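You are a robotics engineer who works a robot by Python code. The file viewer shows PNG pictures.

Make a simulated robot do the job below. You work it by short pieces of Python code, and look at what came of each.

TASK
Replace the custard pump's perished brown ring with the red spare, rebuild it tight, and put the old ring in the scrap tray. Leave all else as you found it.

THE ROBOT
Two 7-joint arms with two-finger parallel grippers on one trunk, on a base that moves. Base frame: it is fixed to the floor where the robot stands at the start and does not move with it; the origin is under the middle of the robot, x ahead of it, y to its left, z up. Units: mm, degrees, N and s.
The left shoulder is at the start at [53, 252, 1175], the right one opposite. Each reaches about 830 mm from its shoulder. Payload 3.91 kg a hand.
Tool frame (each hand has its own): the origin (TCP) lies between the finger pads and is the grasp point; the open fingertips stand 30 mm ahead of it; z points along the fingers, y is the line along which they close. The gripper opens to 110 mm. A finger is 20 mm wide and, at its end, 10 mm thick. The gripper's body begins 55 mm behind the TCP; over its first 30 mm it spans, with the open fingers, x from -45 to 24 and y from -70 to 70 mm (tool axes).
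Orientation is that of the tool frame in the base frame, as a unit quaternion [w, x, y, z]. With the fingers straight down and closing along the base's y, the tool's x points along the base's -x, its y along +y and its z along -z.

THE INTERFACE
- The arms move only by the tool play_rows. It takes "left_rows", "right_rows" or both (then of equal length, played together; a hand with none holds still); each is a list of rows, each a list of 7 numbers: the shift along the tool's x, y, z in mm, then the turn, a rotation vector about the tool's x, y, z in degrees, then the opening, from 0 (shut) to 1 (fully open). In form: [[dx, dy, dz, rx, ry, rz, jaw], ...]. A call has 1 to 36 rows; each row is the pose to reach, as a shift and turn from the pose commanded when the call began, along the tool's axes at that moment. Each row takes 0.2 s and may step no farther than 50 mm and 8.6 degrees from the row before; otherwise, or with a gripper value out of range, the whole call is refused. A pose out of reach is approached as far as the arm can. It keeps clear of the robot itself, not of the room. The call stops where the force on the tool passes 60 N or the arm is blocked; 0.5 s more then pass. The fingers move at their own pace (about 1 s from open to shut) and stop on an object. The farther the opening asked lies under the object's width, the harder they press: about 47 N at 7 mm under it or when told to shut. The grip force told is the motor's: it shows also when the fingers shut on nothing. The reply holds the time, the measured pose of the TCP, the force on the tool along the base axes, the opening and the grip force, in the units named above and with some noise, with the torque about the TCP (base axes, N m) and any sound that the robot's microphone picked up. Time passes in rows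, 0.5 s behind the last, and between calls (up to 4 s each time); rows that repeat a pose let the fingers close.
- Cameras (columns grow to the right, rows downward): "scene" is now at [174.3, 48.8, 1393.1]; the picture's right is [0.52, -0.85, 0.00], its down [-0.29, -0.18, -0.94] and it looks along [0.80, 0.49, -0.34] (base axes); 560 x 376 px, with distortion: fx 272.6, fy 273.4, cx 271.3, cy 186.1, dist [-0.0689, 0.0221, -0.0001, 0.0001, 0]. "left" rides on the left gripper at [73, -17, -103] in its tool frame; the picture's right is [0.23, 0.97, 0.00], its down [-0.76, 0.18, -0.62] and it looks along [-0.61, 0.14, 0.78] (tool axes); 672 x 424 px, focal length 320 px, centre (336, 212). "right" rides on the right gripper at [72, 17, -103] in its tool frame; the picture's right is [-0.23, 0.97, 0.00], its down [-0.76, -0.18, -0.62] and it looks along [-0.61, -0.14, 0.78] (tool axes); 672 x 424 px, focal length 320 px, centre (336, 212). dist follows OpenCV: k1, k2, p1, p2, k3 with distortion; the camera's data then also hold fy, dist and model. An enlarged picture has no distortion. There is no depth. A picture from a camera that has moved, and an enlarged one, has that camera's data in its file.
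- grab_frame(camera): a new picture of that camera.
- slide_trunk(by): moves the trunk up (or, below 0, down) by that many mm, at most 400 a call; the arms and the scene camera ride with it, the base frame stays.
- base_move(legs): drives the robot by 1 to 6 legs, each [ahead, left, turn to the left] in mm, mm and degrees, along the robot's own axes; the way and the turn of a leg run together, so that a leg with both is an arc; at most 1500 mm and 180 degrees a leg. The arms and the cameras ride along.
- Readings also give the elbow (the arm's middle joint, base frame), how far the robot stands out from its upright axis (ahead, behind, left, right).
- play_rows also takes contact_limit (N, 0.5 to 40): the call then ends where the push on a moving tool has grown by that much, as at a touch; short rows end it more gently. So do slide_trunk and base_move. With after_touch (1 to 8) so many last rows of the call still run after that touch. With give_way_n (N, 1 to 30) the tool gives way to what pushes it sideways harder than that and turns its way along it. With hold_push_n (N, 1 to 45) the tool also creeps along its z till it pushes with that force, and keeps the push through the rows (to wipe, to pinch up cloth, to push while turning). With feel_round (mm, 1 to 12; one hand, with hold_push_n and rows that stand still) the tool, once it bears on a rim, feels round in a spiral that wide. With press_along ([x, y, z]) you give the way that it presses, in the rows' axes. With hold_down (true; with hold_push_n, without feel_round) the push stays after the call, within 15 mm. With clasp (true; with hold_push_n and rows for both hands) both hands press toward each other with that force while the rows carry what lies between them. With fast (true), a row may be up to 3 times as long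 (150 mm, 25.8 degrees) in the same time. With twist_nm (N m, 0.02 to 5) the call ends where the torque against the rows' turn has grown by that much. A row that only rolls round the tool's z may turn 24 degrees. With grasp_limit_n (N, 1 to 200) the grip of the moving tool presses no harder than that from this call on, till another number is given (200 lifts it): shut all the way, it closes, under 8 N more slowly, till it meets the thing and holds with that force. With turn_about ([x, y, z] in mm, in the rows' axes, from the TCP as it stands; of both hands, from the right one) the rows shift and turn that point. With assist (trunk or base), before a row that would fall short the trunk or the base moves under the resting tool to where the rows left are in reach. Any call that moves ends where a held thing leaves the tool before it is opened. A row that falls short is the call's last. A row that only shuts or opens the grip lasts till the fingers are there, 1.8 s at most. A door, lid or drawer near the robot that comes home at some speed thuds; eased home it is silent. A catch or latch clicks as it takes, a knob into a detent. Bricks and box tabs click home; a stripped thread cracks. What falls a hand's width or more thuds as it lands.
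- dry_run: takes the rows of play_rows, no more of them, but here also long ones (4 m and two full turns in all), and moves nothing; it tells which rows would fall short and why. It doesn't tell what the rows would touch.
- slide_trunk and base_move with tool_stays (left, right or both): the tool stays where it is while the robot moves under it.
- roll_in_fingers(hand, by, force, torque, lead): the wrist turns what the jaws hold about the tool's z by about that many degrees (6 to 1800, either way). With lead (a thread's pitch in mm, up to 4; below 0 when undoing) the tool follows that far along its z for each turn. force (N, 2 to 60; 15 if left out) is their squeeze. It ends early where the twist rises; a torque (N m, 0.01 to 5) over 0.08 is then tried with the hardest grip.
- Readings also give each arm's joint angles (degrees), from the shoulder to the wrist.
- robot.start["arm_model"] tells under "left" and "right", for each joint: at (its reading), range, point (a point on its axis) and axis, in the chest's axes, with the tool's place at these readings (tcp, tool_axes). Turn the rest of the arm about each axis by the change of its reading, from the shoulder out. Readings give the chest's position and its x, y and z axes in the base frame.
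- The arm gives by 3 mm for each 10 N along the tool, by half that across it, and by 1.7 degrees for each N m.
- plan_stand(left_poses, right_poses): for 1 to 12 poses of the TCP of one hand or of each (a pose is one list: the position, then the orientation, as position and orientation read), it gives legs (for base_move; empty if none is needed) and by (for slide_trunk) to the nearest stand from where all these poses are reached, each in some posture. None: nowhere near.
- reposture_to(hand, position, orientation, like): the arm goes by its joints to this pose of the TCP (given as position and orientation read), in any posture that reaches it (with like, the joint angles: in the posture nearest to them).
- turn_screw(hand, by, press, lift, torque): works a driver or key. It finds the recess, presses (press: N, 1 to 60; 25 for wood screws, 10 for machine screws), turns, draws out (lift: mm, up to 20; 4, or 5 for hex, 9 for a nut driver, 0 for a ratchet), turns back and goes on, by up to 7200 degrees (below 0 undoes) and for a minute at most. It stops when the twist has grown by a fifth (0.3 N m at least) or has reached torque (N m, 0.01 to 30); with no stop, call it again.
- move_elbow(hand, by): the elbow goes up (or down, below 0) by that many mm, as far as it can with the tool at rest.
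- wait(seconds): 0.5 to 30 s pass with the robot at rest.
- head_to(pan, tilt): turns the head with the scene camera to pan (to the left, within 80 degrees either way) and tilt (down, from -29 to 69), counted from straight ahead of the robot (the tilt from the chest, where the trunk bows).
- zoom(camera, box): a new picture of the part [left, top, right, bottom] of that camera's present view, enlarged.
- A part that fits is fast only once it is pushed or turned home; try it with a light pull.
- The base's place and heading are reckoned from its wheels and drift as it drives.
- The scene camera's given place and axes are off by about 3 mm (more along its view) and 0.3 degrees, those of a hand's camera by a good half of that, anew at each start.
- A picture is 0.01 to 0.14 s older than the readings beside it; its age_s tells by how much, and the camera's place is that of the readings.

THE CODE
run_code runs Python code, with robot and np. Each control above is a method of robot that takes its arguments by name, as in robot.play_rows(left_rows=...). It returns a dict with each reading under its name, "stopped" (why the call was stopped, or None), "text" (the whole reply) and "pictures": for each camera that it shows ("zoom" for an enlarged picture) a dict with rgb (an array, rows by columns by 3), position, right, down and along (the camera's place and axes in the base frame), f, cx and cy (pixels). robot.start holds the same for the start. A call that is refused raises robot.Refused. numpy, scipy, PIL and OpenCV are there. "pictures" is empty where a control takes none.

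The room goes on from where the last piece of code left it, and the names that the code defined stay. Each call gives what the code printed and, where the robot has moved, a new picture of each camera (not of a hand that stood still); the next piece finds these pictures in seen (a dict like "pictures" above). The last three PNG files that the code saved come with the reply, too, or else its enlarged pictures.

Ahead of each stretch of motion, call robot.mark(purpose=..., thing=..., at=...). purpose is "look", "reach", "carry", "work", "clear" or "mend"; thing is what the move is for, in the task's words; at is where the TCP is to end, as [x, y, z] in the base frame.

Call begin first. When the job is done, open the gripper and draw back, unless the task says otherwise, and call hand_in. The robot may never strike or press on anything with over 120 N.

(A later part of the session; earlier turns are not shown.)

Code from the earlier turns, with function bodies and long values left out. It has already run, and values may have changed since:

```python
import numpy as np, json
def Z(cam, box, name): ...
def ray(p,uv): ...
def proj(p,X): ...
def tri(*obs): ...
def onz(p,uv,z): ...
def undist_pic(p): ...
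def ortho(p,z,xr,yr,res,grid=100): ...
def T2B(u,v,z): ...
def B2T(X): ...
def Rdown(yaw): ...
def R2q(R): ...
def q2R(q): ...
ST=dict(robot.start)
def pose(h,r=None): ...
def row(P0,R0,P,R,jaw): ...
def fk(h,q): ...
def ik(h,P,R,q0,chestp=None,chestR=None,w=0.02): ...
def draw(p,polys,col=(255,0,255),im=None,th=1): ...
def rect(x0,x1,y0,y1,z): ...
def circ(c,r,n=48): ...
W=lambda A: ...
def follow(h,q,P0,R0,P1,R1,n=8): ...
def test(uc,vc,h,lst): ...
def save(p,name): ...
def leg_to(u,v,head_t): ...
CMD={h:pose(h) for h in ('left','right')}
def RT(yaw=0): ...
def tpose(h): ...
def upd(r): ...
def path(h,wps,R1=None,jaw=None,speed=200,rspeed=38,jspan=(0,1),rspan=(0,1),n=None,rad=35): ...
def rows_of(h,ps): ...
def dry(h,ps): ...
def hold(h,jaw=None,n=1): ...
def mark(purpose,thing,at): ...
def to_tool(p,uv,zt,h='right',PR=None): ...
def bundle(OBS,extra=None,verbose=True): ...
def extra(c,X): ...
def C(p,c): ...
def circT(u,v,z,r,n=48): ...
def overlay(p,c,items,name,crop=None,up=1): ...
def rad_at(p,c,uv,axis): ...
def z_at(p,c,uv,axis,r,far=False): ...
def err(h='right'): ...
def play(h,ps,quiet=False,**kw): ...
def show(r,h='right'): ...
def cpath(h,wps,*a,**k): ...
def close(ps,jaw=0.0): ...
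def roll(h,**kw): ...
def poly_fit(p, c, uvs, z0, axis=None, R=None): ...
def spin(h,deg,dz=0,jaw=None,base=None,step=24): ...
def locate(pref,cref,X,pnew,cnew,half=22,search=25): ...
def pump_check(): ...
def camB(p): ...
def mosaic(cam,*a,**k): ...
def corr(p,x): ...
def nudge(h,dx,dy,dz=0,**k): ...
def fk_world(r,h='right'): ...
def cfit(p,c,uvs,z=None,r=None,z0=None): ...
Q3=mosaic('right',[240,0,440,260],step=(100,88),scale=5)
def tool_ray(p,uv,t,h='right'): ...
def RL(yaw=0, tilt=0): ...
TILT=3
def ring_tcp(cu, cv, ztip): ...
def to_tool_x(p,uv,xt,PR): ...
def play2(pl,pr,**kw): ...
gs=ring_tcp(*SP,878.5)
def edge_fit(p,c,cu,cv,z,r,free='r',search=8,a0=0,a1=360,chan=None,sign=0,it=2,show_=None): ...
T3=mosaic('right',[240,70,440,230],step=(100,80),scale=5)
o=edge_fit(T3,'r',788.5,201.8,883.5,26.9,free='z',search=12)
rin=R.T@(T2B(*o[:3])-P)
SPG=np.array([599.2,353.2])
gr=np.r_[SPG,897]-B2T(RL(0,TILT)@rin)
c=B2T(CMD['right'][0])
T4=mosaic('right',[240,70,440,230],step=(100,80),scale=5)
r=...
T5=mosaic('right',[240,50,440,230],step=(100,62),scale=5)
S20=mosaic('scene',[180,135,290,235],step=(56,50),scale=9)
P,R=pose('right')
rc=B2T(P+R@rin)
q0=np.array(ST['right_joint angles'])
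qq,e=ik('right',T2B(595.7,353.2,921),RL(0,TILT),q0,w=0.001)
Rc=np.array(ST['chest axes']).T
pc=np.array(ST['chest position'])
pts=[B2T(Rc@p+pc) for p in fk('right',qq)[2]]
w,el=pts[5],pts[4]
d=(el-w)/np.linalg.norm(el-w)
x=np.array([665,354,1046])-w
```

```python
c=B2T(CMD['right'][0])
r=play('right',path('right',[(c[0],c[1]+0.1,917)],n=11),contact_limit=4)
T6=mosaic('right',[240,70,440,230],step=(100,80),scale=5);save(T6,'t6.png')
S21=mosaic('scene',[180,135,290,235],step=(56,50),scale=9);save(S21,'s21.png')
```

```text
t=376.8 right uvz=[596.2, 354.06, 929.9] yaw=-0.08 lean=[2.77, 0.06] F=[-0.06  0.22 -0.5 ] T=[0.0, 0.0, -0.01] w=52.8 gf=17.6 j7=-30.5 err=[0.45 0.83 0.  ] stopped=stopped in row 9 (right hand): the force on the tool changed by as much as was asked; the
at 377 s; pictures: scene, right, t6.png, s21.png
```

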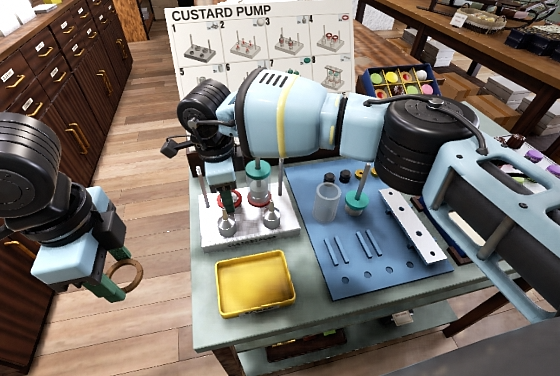

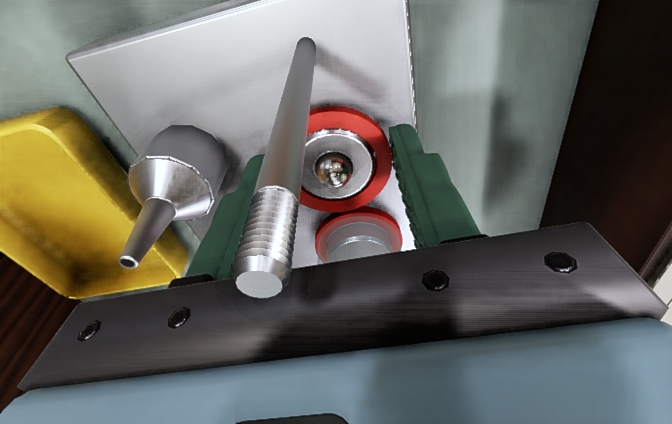

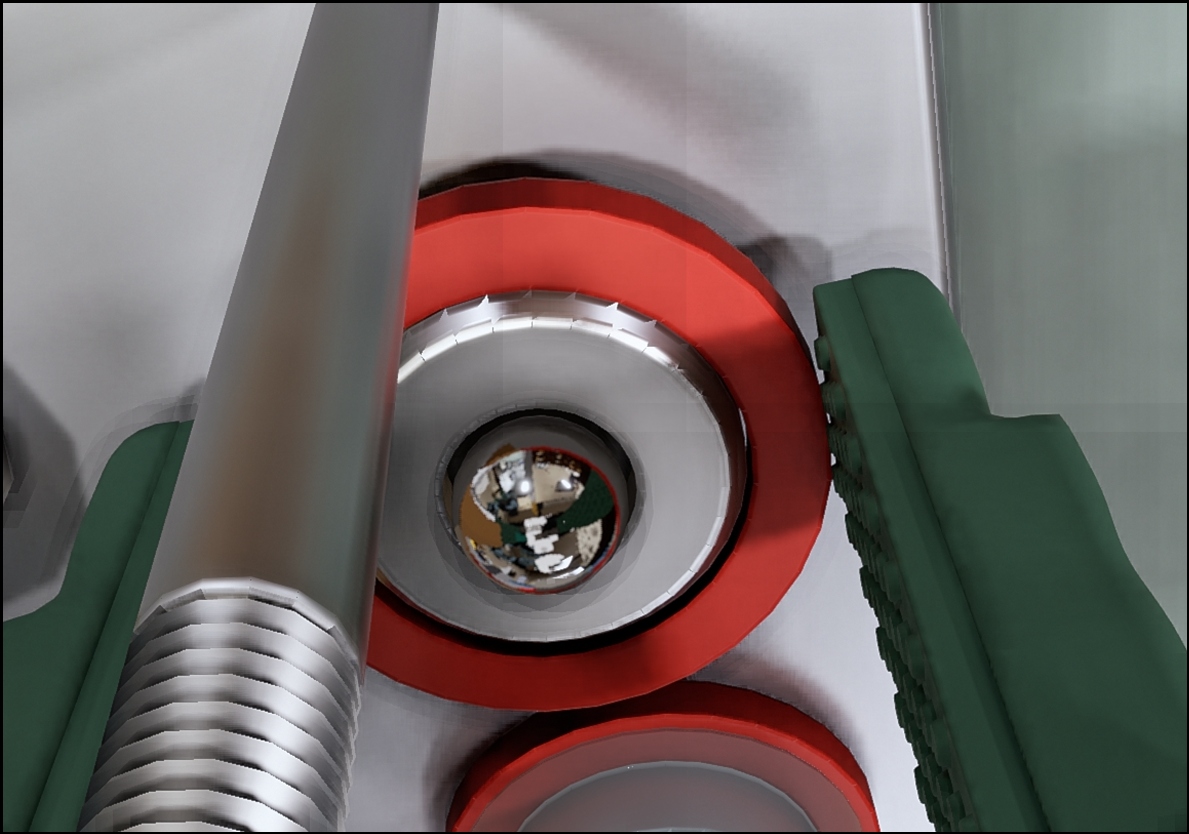

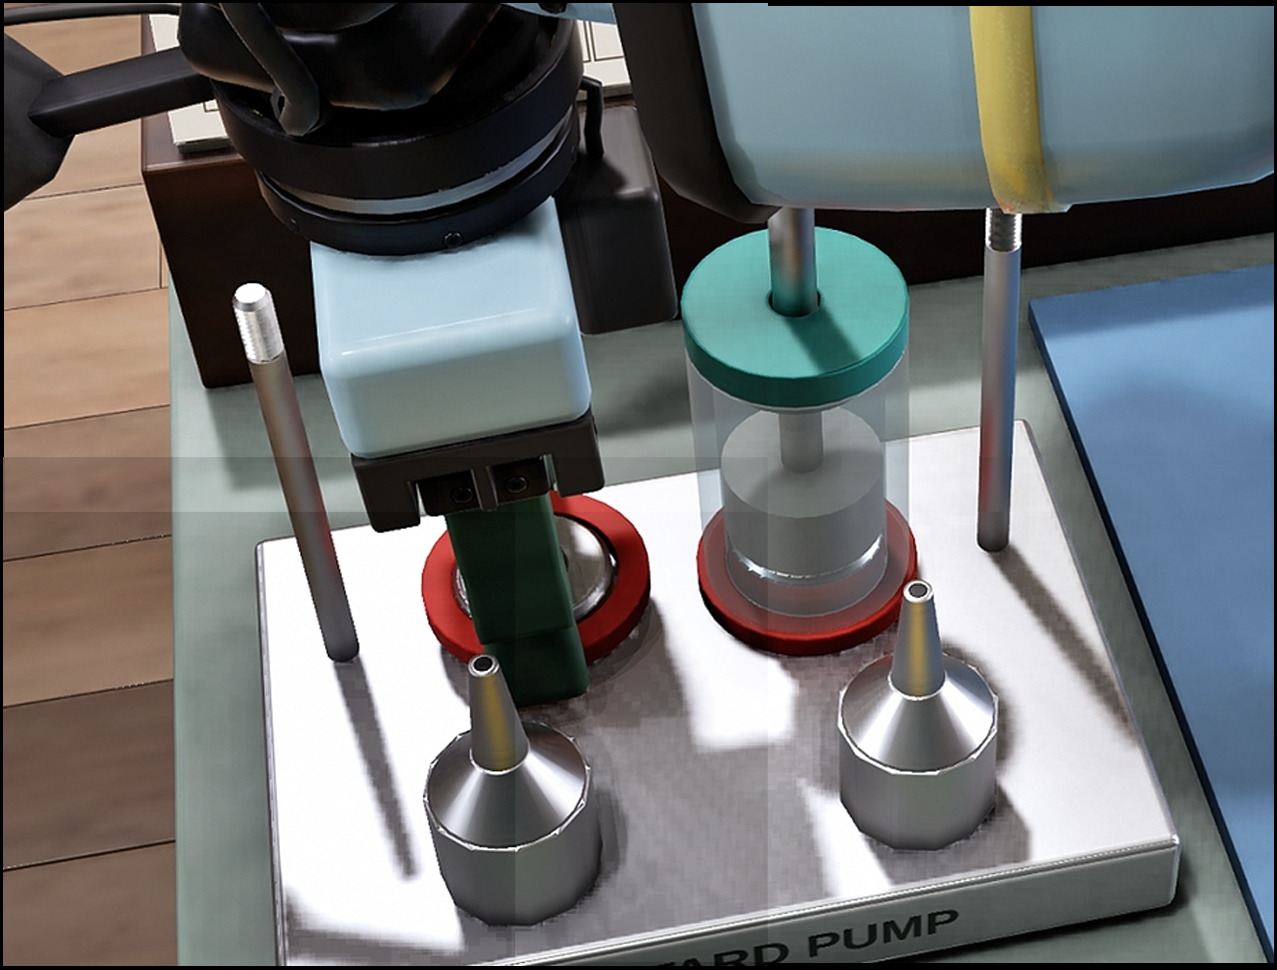

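```python
P,R=pose('right');rc=B2T(P+R@rin);print('ring expected',rc)
print('ring outer',edge_fit(T6,'r',*rc,26.9,free='z',a0=-40,a1=170),'inner',edge_fit(T6,'r',*rc,19.6,free='r',a0=-40,a1=170,search=5))
sp=cfit(T6,'r',[(398,380),(455,338),(535,324),(615,340),(690,385),(729,480),(705,565),(640,620),(545,641),(450,625)],z=908.5);print('spigot top',sp)
print('seat',cfit(T6,'r',[(437,495),(470,425),(540,405),(610,430),(641,490),(615,555)],z=908.5))
print('stud',B2T(onz(C(T6,'r'),(259*5-1200,285*5-350),1005.6)))
T7=mosaic('right',[290,115,385,205],step=(48,45),scale=11);save(T7,'t7.png')
save(mosaic('scene',[225,110,320,190],step=(48,40),scale=9),'s22.png')
print(ST['right_joint angles'],B2T(ST['right_elbow']))
```

```text
ring expected [599.55 354.11 905.6 ]
ring outer [599.27 354.09 906.02  26.9    0.06  52.  ] inner [599.52 354.04 905.6   19.77   0.03  52.  ]
spigot top [598.44 354.64 908.5   16.97   0.18]
seat [598.48 354.49 908.5    9.35   0.17]
stud [ 548.94  354.29 1005.6 ]
[109.5, 6.0, -92.7, 64.0, -93.6, 87.8, -30.5] [ 835.42  170.97 1146.3 ]
at 377 s; pictures: t7.png, s22.png
```

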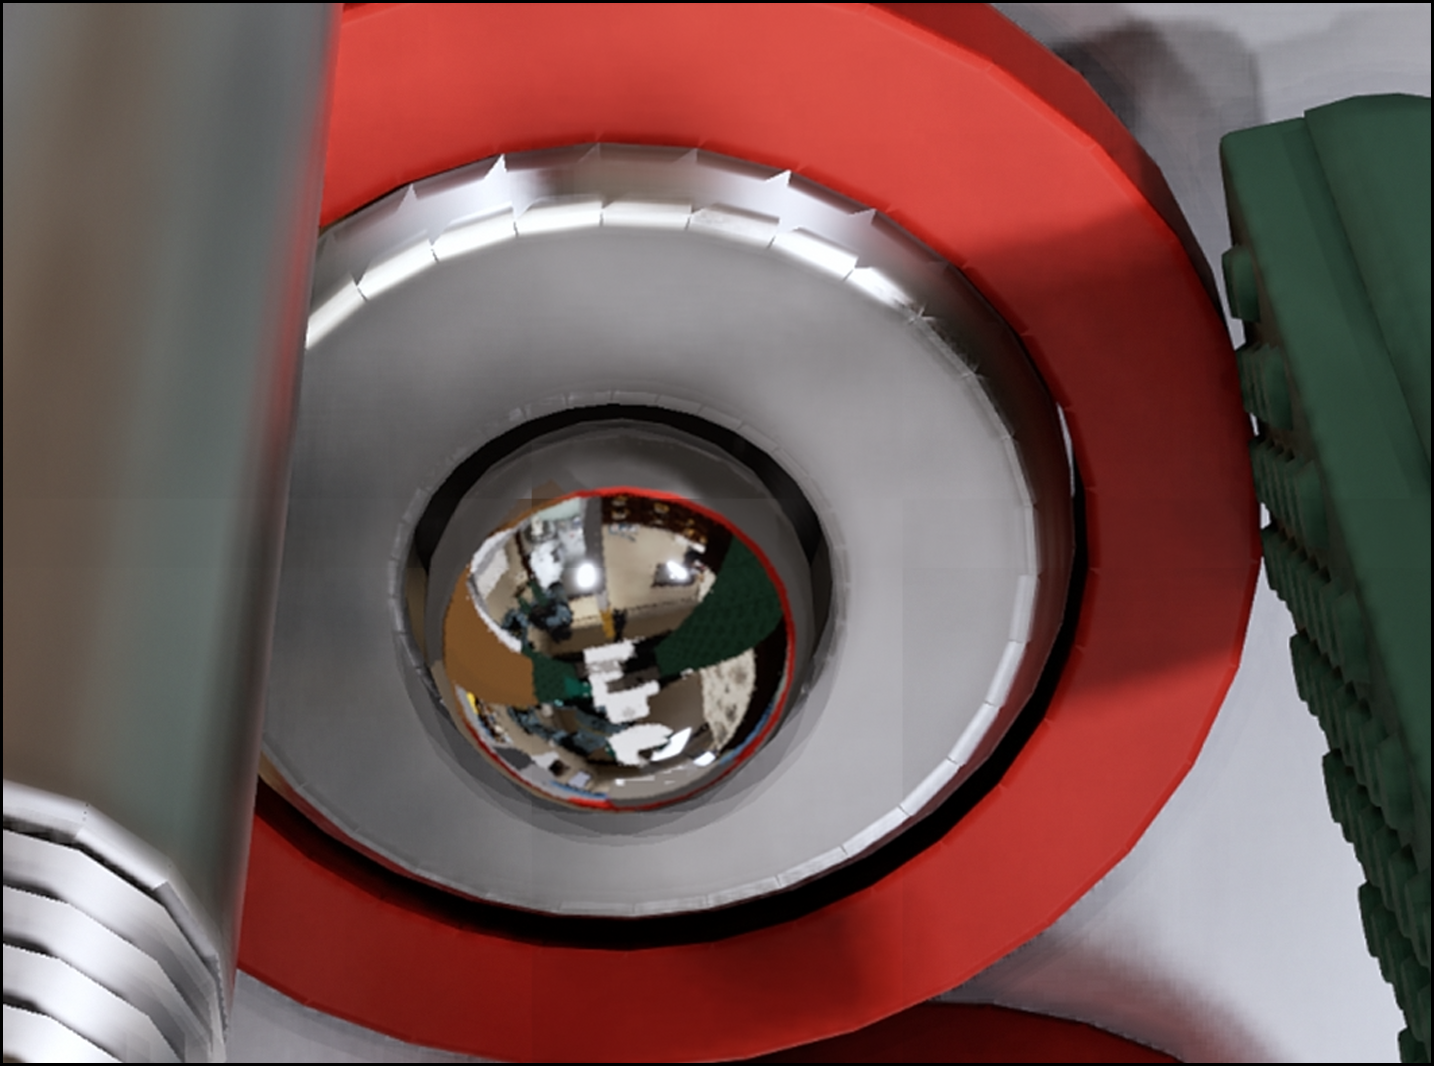

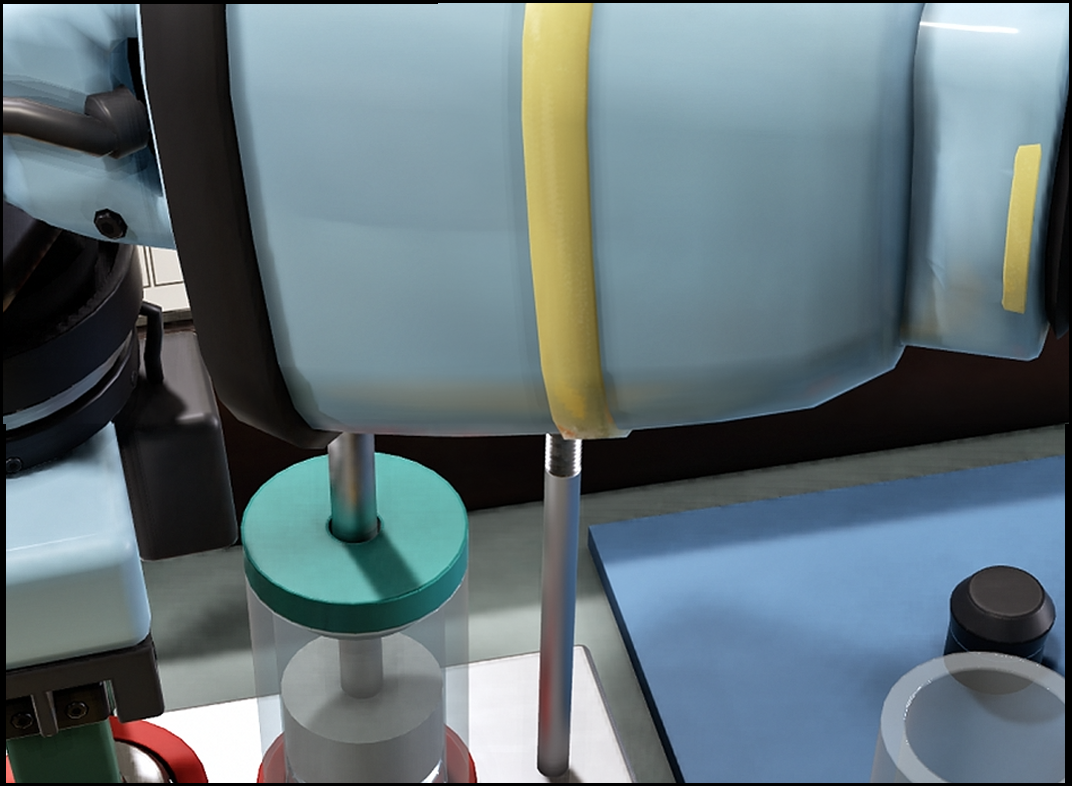

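```python
S22=mosaic('scene',[225,110,320,190],step=(48,40),scale=9)
Rc=np.array(ST['chest axes']).T;pc=np.array(ST['chest position'])
pts=[Rc@p+pc for p in fk('right',ST['right_joint angles'])[2]];w,el=pts[5],pts[4];d=(el-w)/np.linalg.norm(el-w)
rad=[]
for uv in[(310,447),(420,434),(600,438),(810,407)]:
    o_,d_=ray(C(S22,'s'),uv);n=np.cross(d,d_);rad.append(abs((o_-w)@n)/np.linalg.norm(n))
print('forearm radius',np.array(rad))
if max(rad)<74:
    c=B2T(CMD['right'][0])
    r=play('right',path('right',[(c[0]-0.8,c[1]+0.4,c[2]-1.5),(c[0]-0.8,c[1]+0.4,917.5)],n=7,rad=1),contact_limit=6)
    T8=mosaic('right',[240,70,440,230],step=(100,80),scale=5);save(T8,'t8.png')
    S21=mosaic('scene',[180,135,290,235],step=(56,50),scale=9);save(S21,'s21.png')
```

```text
forearm radius [66.08 61.28 57.68 48.13]
t=379.0 right uvz=[596.33, 353.22, 921.8] yaw=-0.08 lean=[2.77, 0.06] F=[-0.73 -0.05  0.5 ] T=[0.0, 0.0, -0.01] w=52.8 gf=17.9 j7=-30.7 err=[ 1.38 -0.42  0.  ] stopped=stopped in row 7 (right hand): the force on the tool changed by as much as was asked; the
at 379 s; pictures: scene, right, t8.png, s21.png
```

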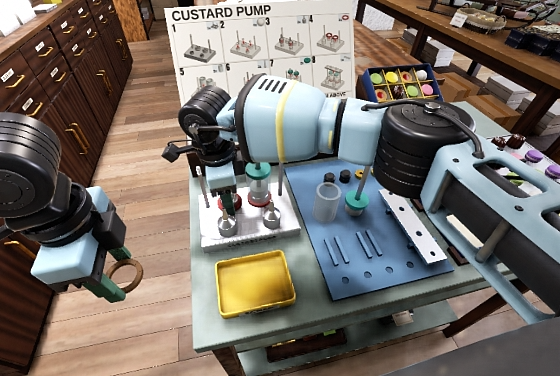

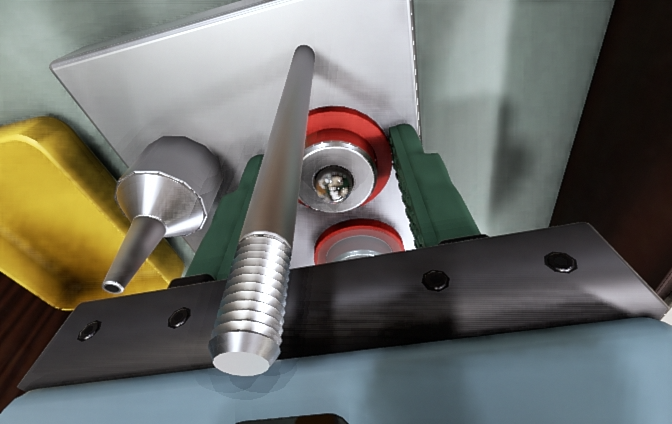

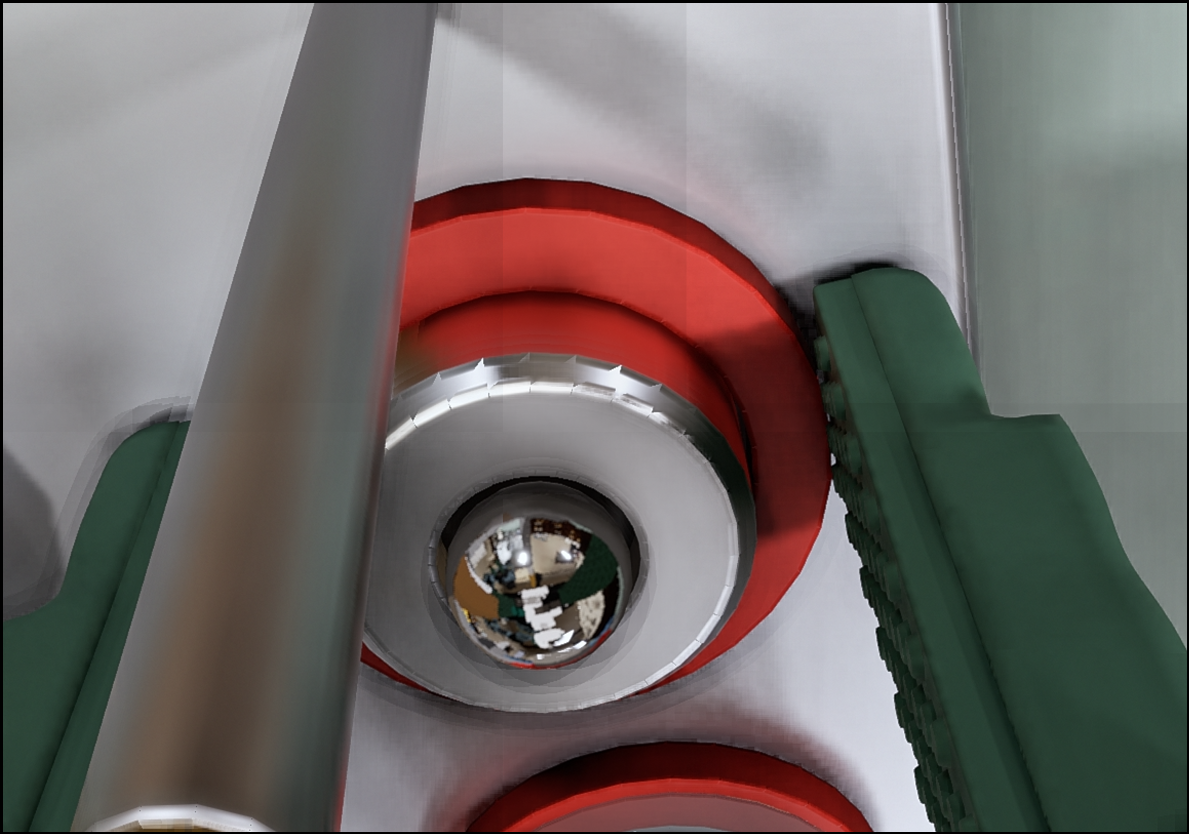

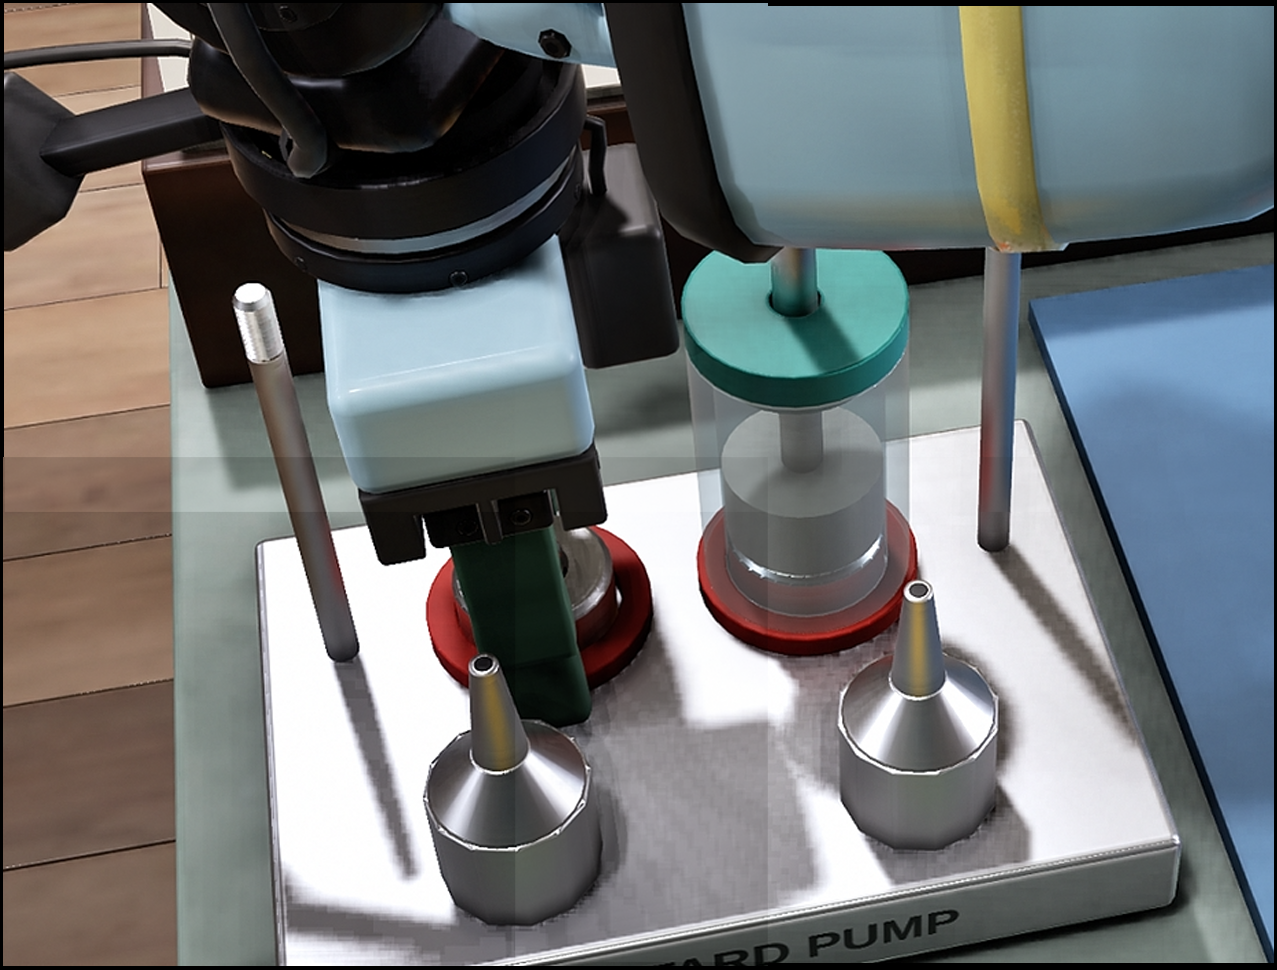

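```python
mark('clear','red spare ring',(595,353.5,1020))
r=play('right',hold('right',61/110))
u,v=797.6,296
mark('reach','left barrel',(u,v,947.6))
c=B2T(CMD['right'][0])
ps=path('right',[(c[0],c[1],1025),(612,280,1030),(u,v-6,1025),(u,v,975)],RT(0),jaw=64/110,jspan=(0.3,0.6),rspan=(0.3,0.8),rad=35,speed=190)
for P,R,j in ps: print(B2T(P),end=' ')
r=play('right',ps)
Q5=mosaic('right',[240,20,440,260],step=(100,80),scale=4);save(Q5,'q5.png')
S23=mosaic('scene',[190,155,290,245],step=(52,46),scale=11);save(S23,'s23.png')
```

```text
t=379.5 right uvz=[595.39, 355.05, 922.5] yaw=-0.21 lean=[2.76, -0.06] F=[ 0.29 -0.06  0.4 ] T=[0.016, 0.027, -0.01] w=61.1 gf=0.0 j7=-30.8 err=[0.43 1.41 0.7 ] stopped=
    left_mean force : [0.17, -0.06, -0.18]
    right_mean force : [0.05, 0.0, 0.17]
[594.96 353.64 925.82] [594.96 353.64 937.87] [594.96 353.64 957.95] [594.96 353.64 986.07] [ 597.31  343.47 1018.42] [ 605.13  310.31 1027.94] [ 627.9   284.21 1029.33] [ 663.76  282.79 1028.61] [ 699.84  284.73 1027.63] [ 735.93  286.68 1026.66] [ 770.97  288.64 1025.12] [ 793.39  291.56 1010.24] [797.57 294.08 990.95] [797.6  295.52 978.99] [797.6 296.  975. ] t=382.9 right uvz=[798.91, 295.98, 973.5] yaw=0.02 lean=[-0.11, 0.01] F=[ 0.21 -0.45  0.1 ] T=[-0.008, -0.039, -0.01] w=64.1 gf=0.0 j7=-33.3 err=[ 1.31 -0.02 -1.5 ] stopped=
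at 383 s; pictures: scene, right, q5.png, s23.png
```

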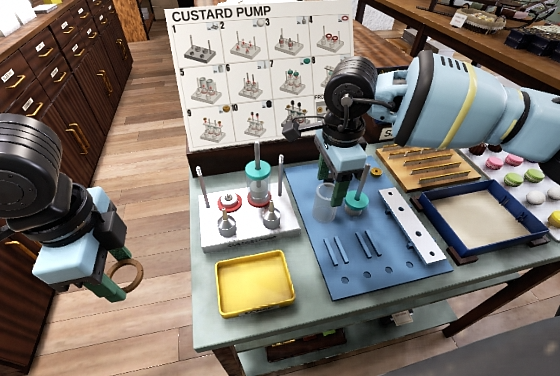

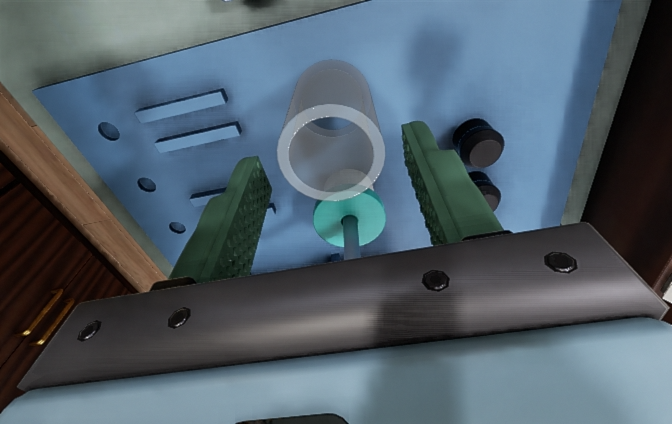

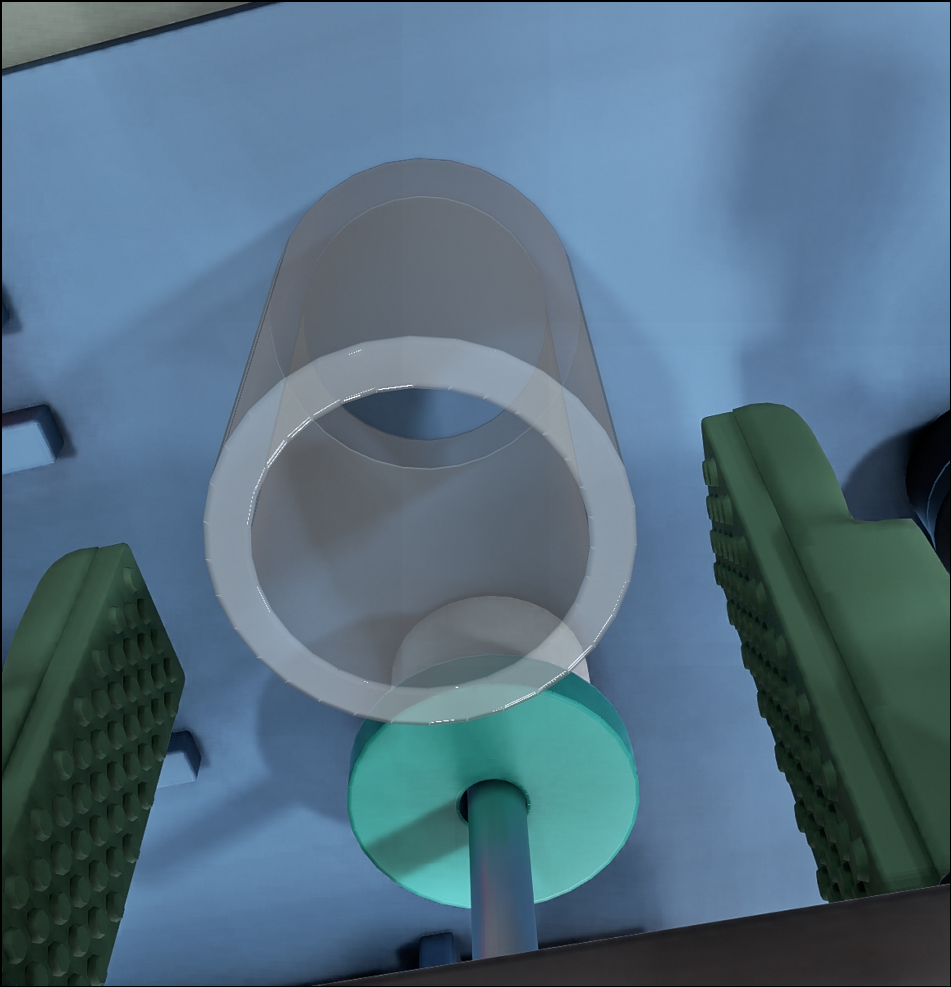

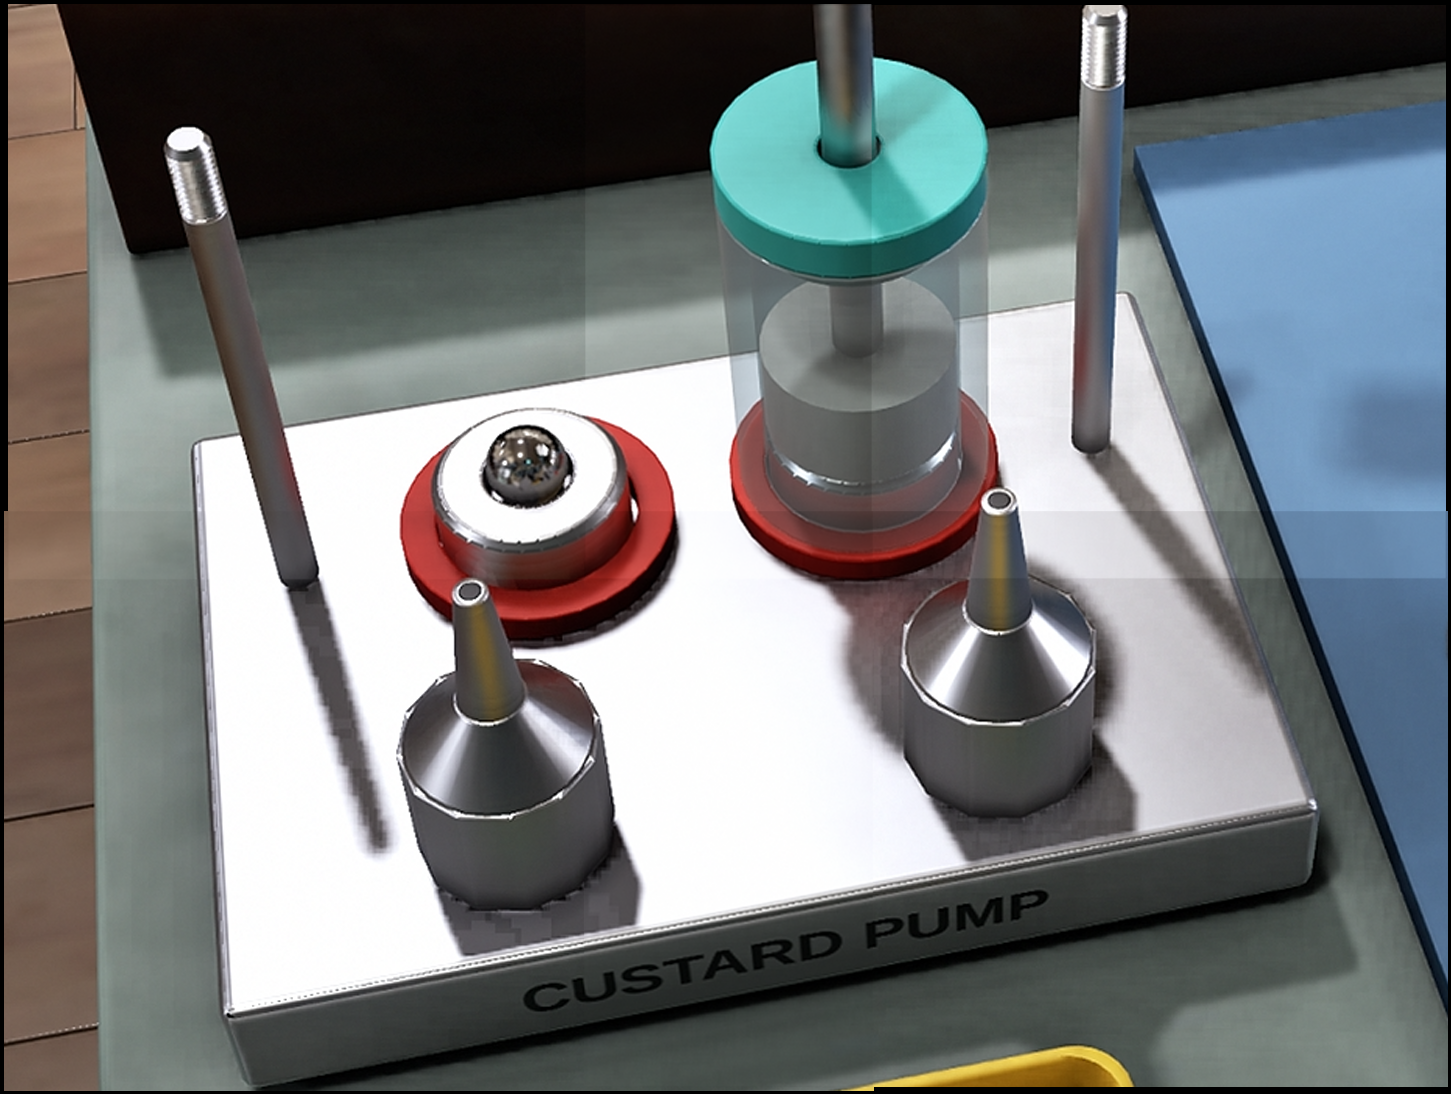

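```python
b=edge_fit(Q5,'r',798.5,296,945,24.8,free='z',search=12);print('barrel top',b, 'TCP',tpose('right')[0])
c=B2T(CMD['right'][0]);d=b[:2]-tpose('right')[0][:2];print(d)
r=play('right',close(path('right',[(c[0]+0.7*d[0],c[1]+0.7*d[1],947.6)],speed=70,jaw=58/110)),grasp_limit_n=22)
Q6=mosaic('right',[240,0,440,260],step=(100,88),scale=5)
c=B2T(CMD['right'][0])
mark('carry','left barrel',(598.8,353.4,975))
if 46<r['right_grip_width']<53:
    ps=path('right',[(c[0],c[1],1060),(625,292,1066),(598.8,353.4,1060),(598.8,353.4,1000)],RT(0),rad=40,speed=170)
    r=play('right',ps)
Q7=mosaic('right',[240,0,440,260],step=(100,88),scale=5);save(Q7,'q7.png')
```

```text
barrel top [797.66 295.68 944.99  24.8    0.05  90.  ] TCP [798.91 295.98 973.5 ]
[-1.25 -0.3 ]
t=384.7 right uvz=[795.95, 294.04, 945.9] yaw=0.02 lean=[-0.11, 0.01] F=[-0.7   0.56  0.5 ] T=[-0.002, -0.01, -0.03] w=49.6 gf=18.5 j7=-33.0 err=[-0.77 -1.74 -1.7 ] stopped=
t=388.2 right uvz=[599.13, 354.37, 1000.7] yaw=0.02 lean=[-0.23, 0.02] F=[ 0.1   0.49 -1.2 ] T=[-0.01, 0.002, -0.01] w=49.6 gf=23.0 j7=-30.6 err=[0.33 0.97 0.7 ] stopped=
at 388 s; pictures: scene, right, q7.png
```

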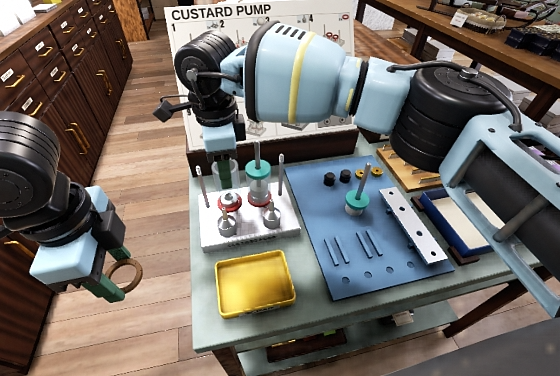

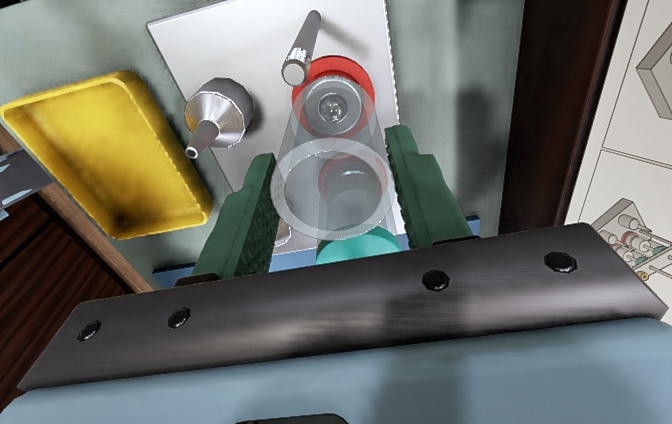

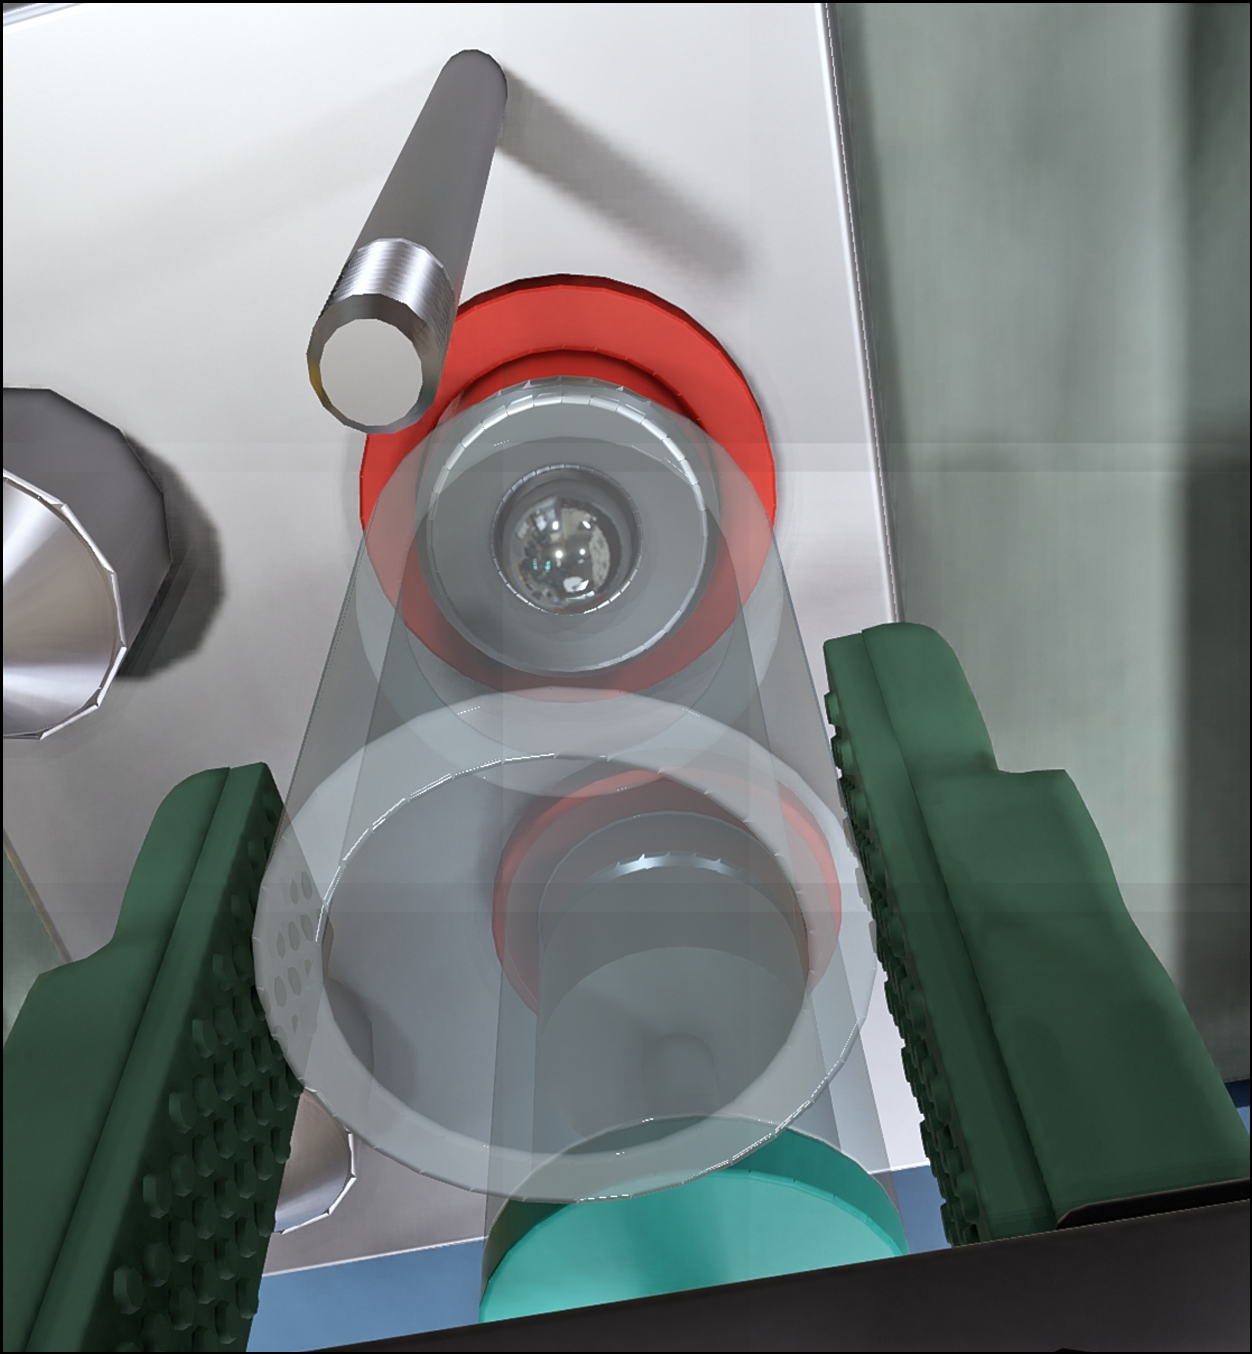

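```python
zt=tpose('right')[0][2]
top=cfit(Q7,'r',[(254,955),(565,688),(877,950),(570,1202),(330,785),(790,775),(370,1145),(780,1130)],r=24.8,z0=998);print('barrel top',top)
top=edge_fit(Q7,'r',*top[:4],free='z',search=5);print(top)
foot=cfit(Q7,'r',[(356,600),(400,455),(570,380),(740,460),(783,600),(570,797),(440,750)],z=top[2]-74);print('foot',foot)
foot=edge_fit(Q7,'r',*foot[:3],24.8,free='r',search=5,a0=80,a1=280);print(foot)
sp=cfit(Q7,'r',[(430,535),(567,398),(705,535),(567,672),(470,438),(665,436),(665,632),(470,632)],z=908.5);print('spigot',sp)
print('ring',edge_fit(Q7,'r',sp[0],sp[1],897,26.7,free='r',search=8,a0=90,a1=200))
print('stud',B2T(onz(C(Q7,'r'),(371,374),1005.6)))
print('earlier foot/top/spigot',cfit(Q3,'r',[(356,575),(570,360),(783,570),(570,775)],z=1006.2-77),cfit(Q3,'r',[(247,920),(555,659),(872,915),(565,1178)],z=1006.2-3),cfit(Q3,'r',[(441,517),(577,384),(713,517),(577,651)],z=908.5))
```

```text
barrel top [600.7  354.31 998.69  24.8    0.18]
[600.21 354.36 998.97  24.8    0.06  87.  ]
foot [600.06 354.55 924.97  24.96   0.21]
[600.34 354.39 924.97  24.83   0.05  47.  ]
spigot [598.83 354.54 908.5   17.15   0.1 ]
ring [598.94 354.45 897.    26.94   0.05  26.  ]
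stud [ 551.32  354.6  1005.6 ]
earlier foot/top/spigot [599.32 353.32 929.2   24.77   0.02] [ 599.34  352.58 1003.2    24.89    0.01] [600.04 354.1  908.5   17.1    0.08]
at 388 s; pictures: none, as the robot has not moved
```

```python
c=B2T(CMD['right'][0])
r=play('right',path('right',[(c[0]-1.4,c[1]+0.1,c[2]-7),(c[0]-1.4,c[1]+0.1,967)],n=11,rad=3),contact_limit=6)
Q8=mosaic('right',[240,20,440,260],step=(100,80),scale=5);save(Q8,'q8.png')
S24=mosaic('scene',[180,135,290,235],step=(56,50),scale=9);save(S24,'s24.png')
```

```text
t=390.7 right uvz=[596.93, 353.6, 973.8] yaw=0.02 lean=[-0.11, 0.01] F=[-0.86  0.28  0.7 ] T=[-0.024, -0.015, 0.02] w=49.6 gf=23.6 j7=-30.4 err=[-0.47  0.1   0.  ] stopped=stopped in row 10 (right hand): the force on the tool changed by as much as was asked; the
at 391 s; pictures: scene, right, q8.png, s24.png
```

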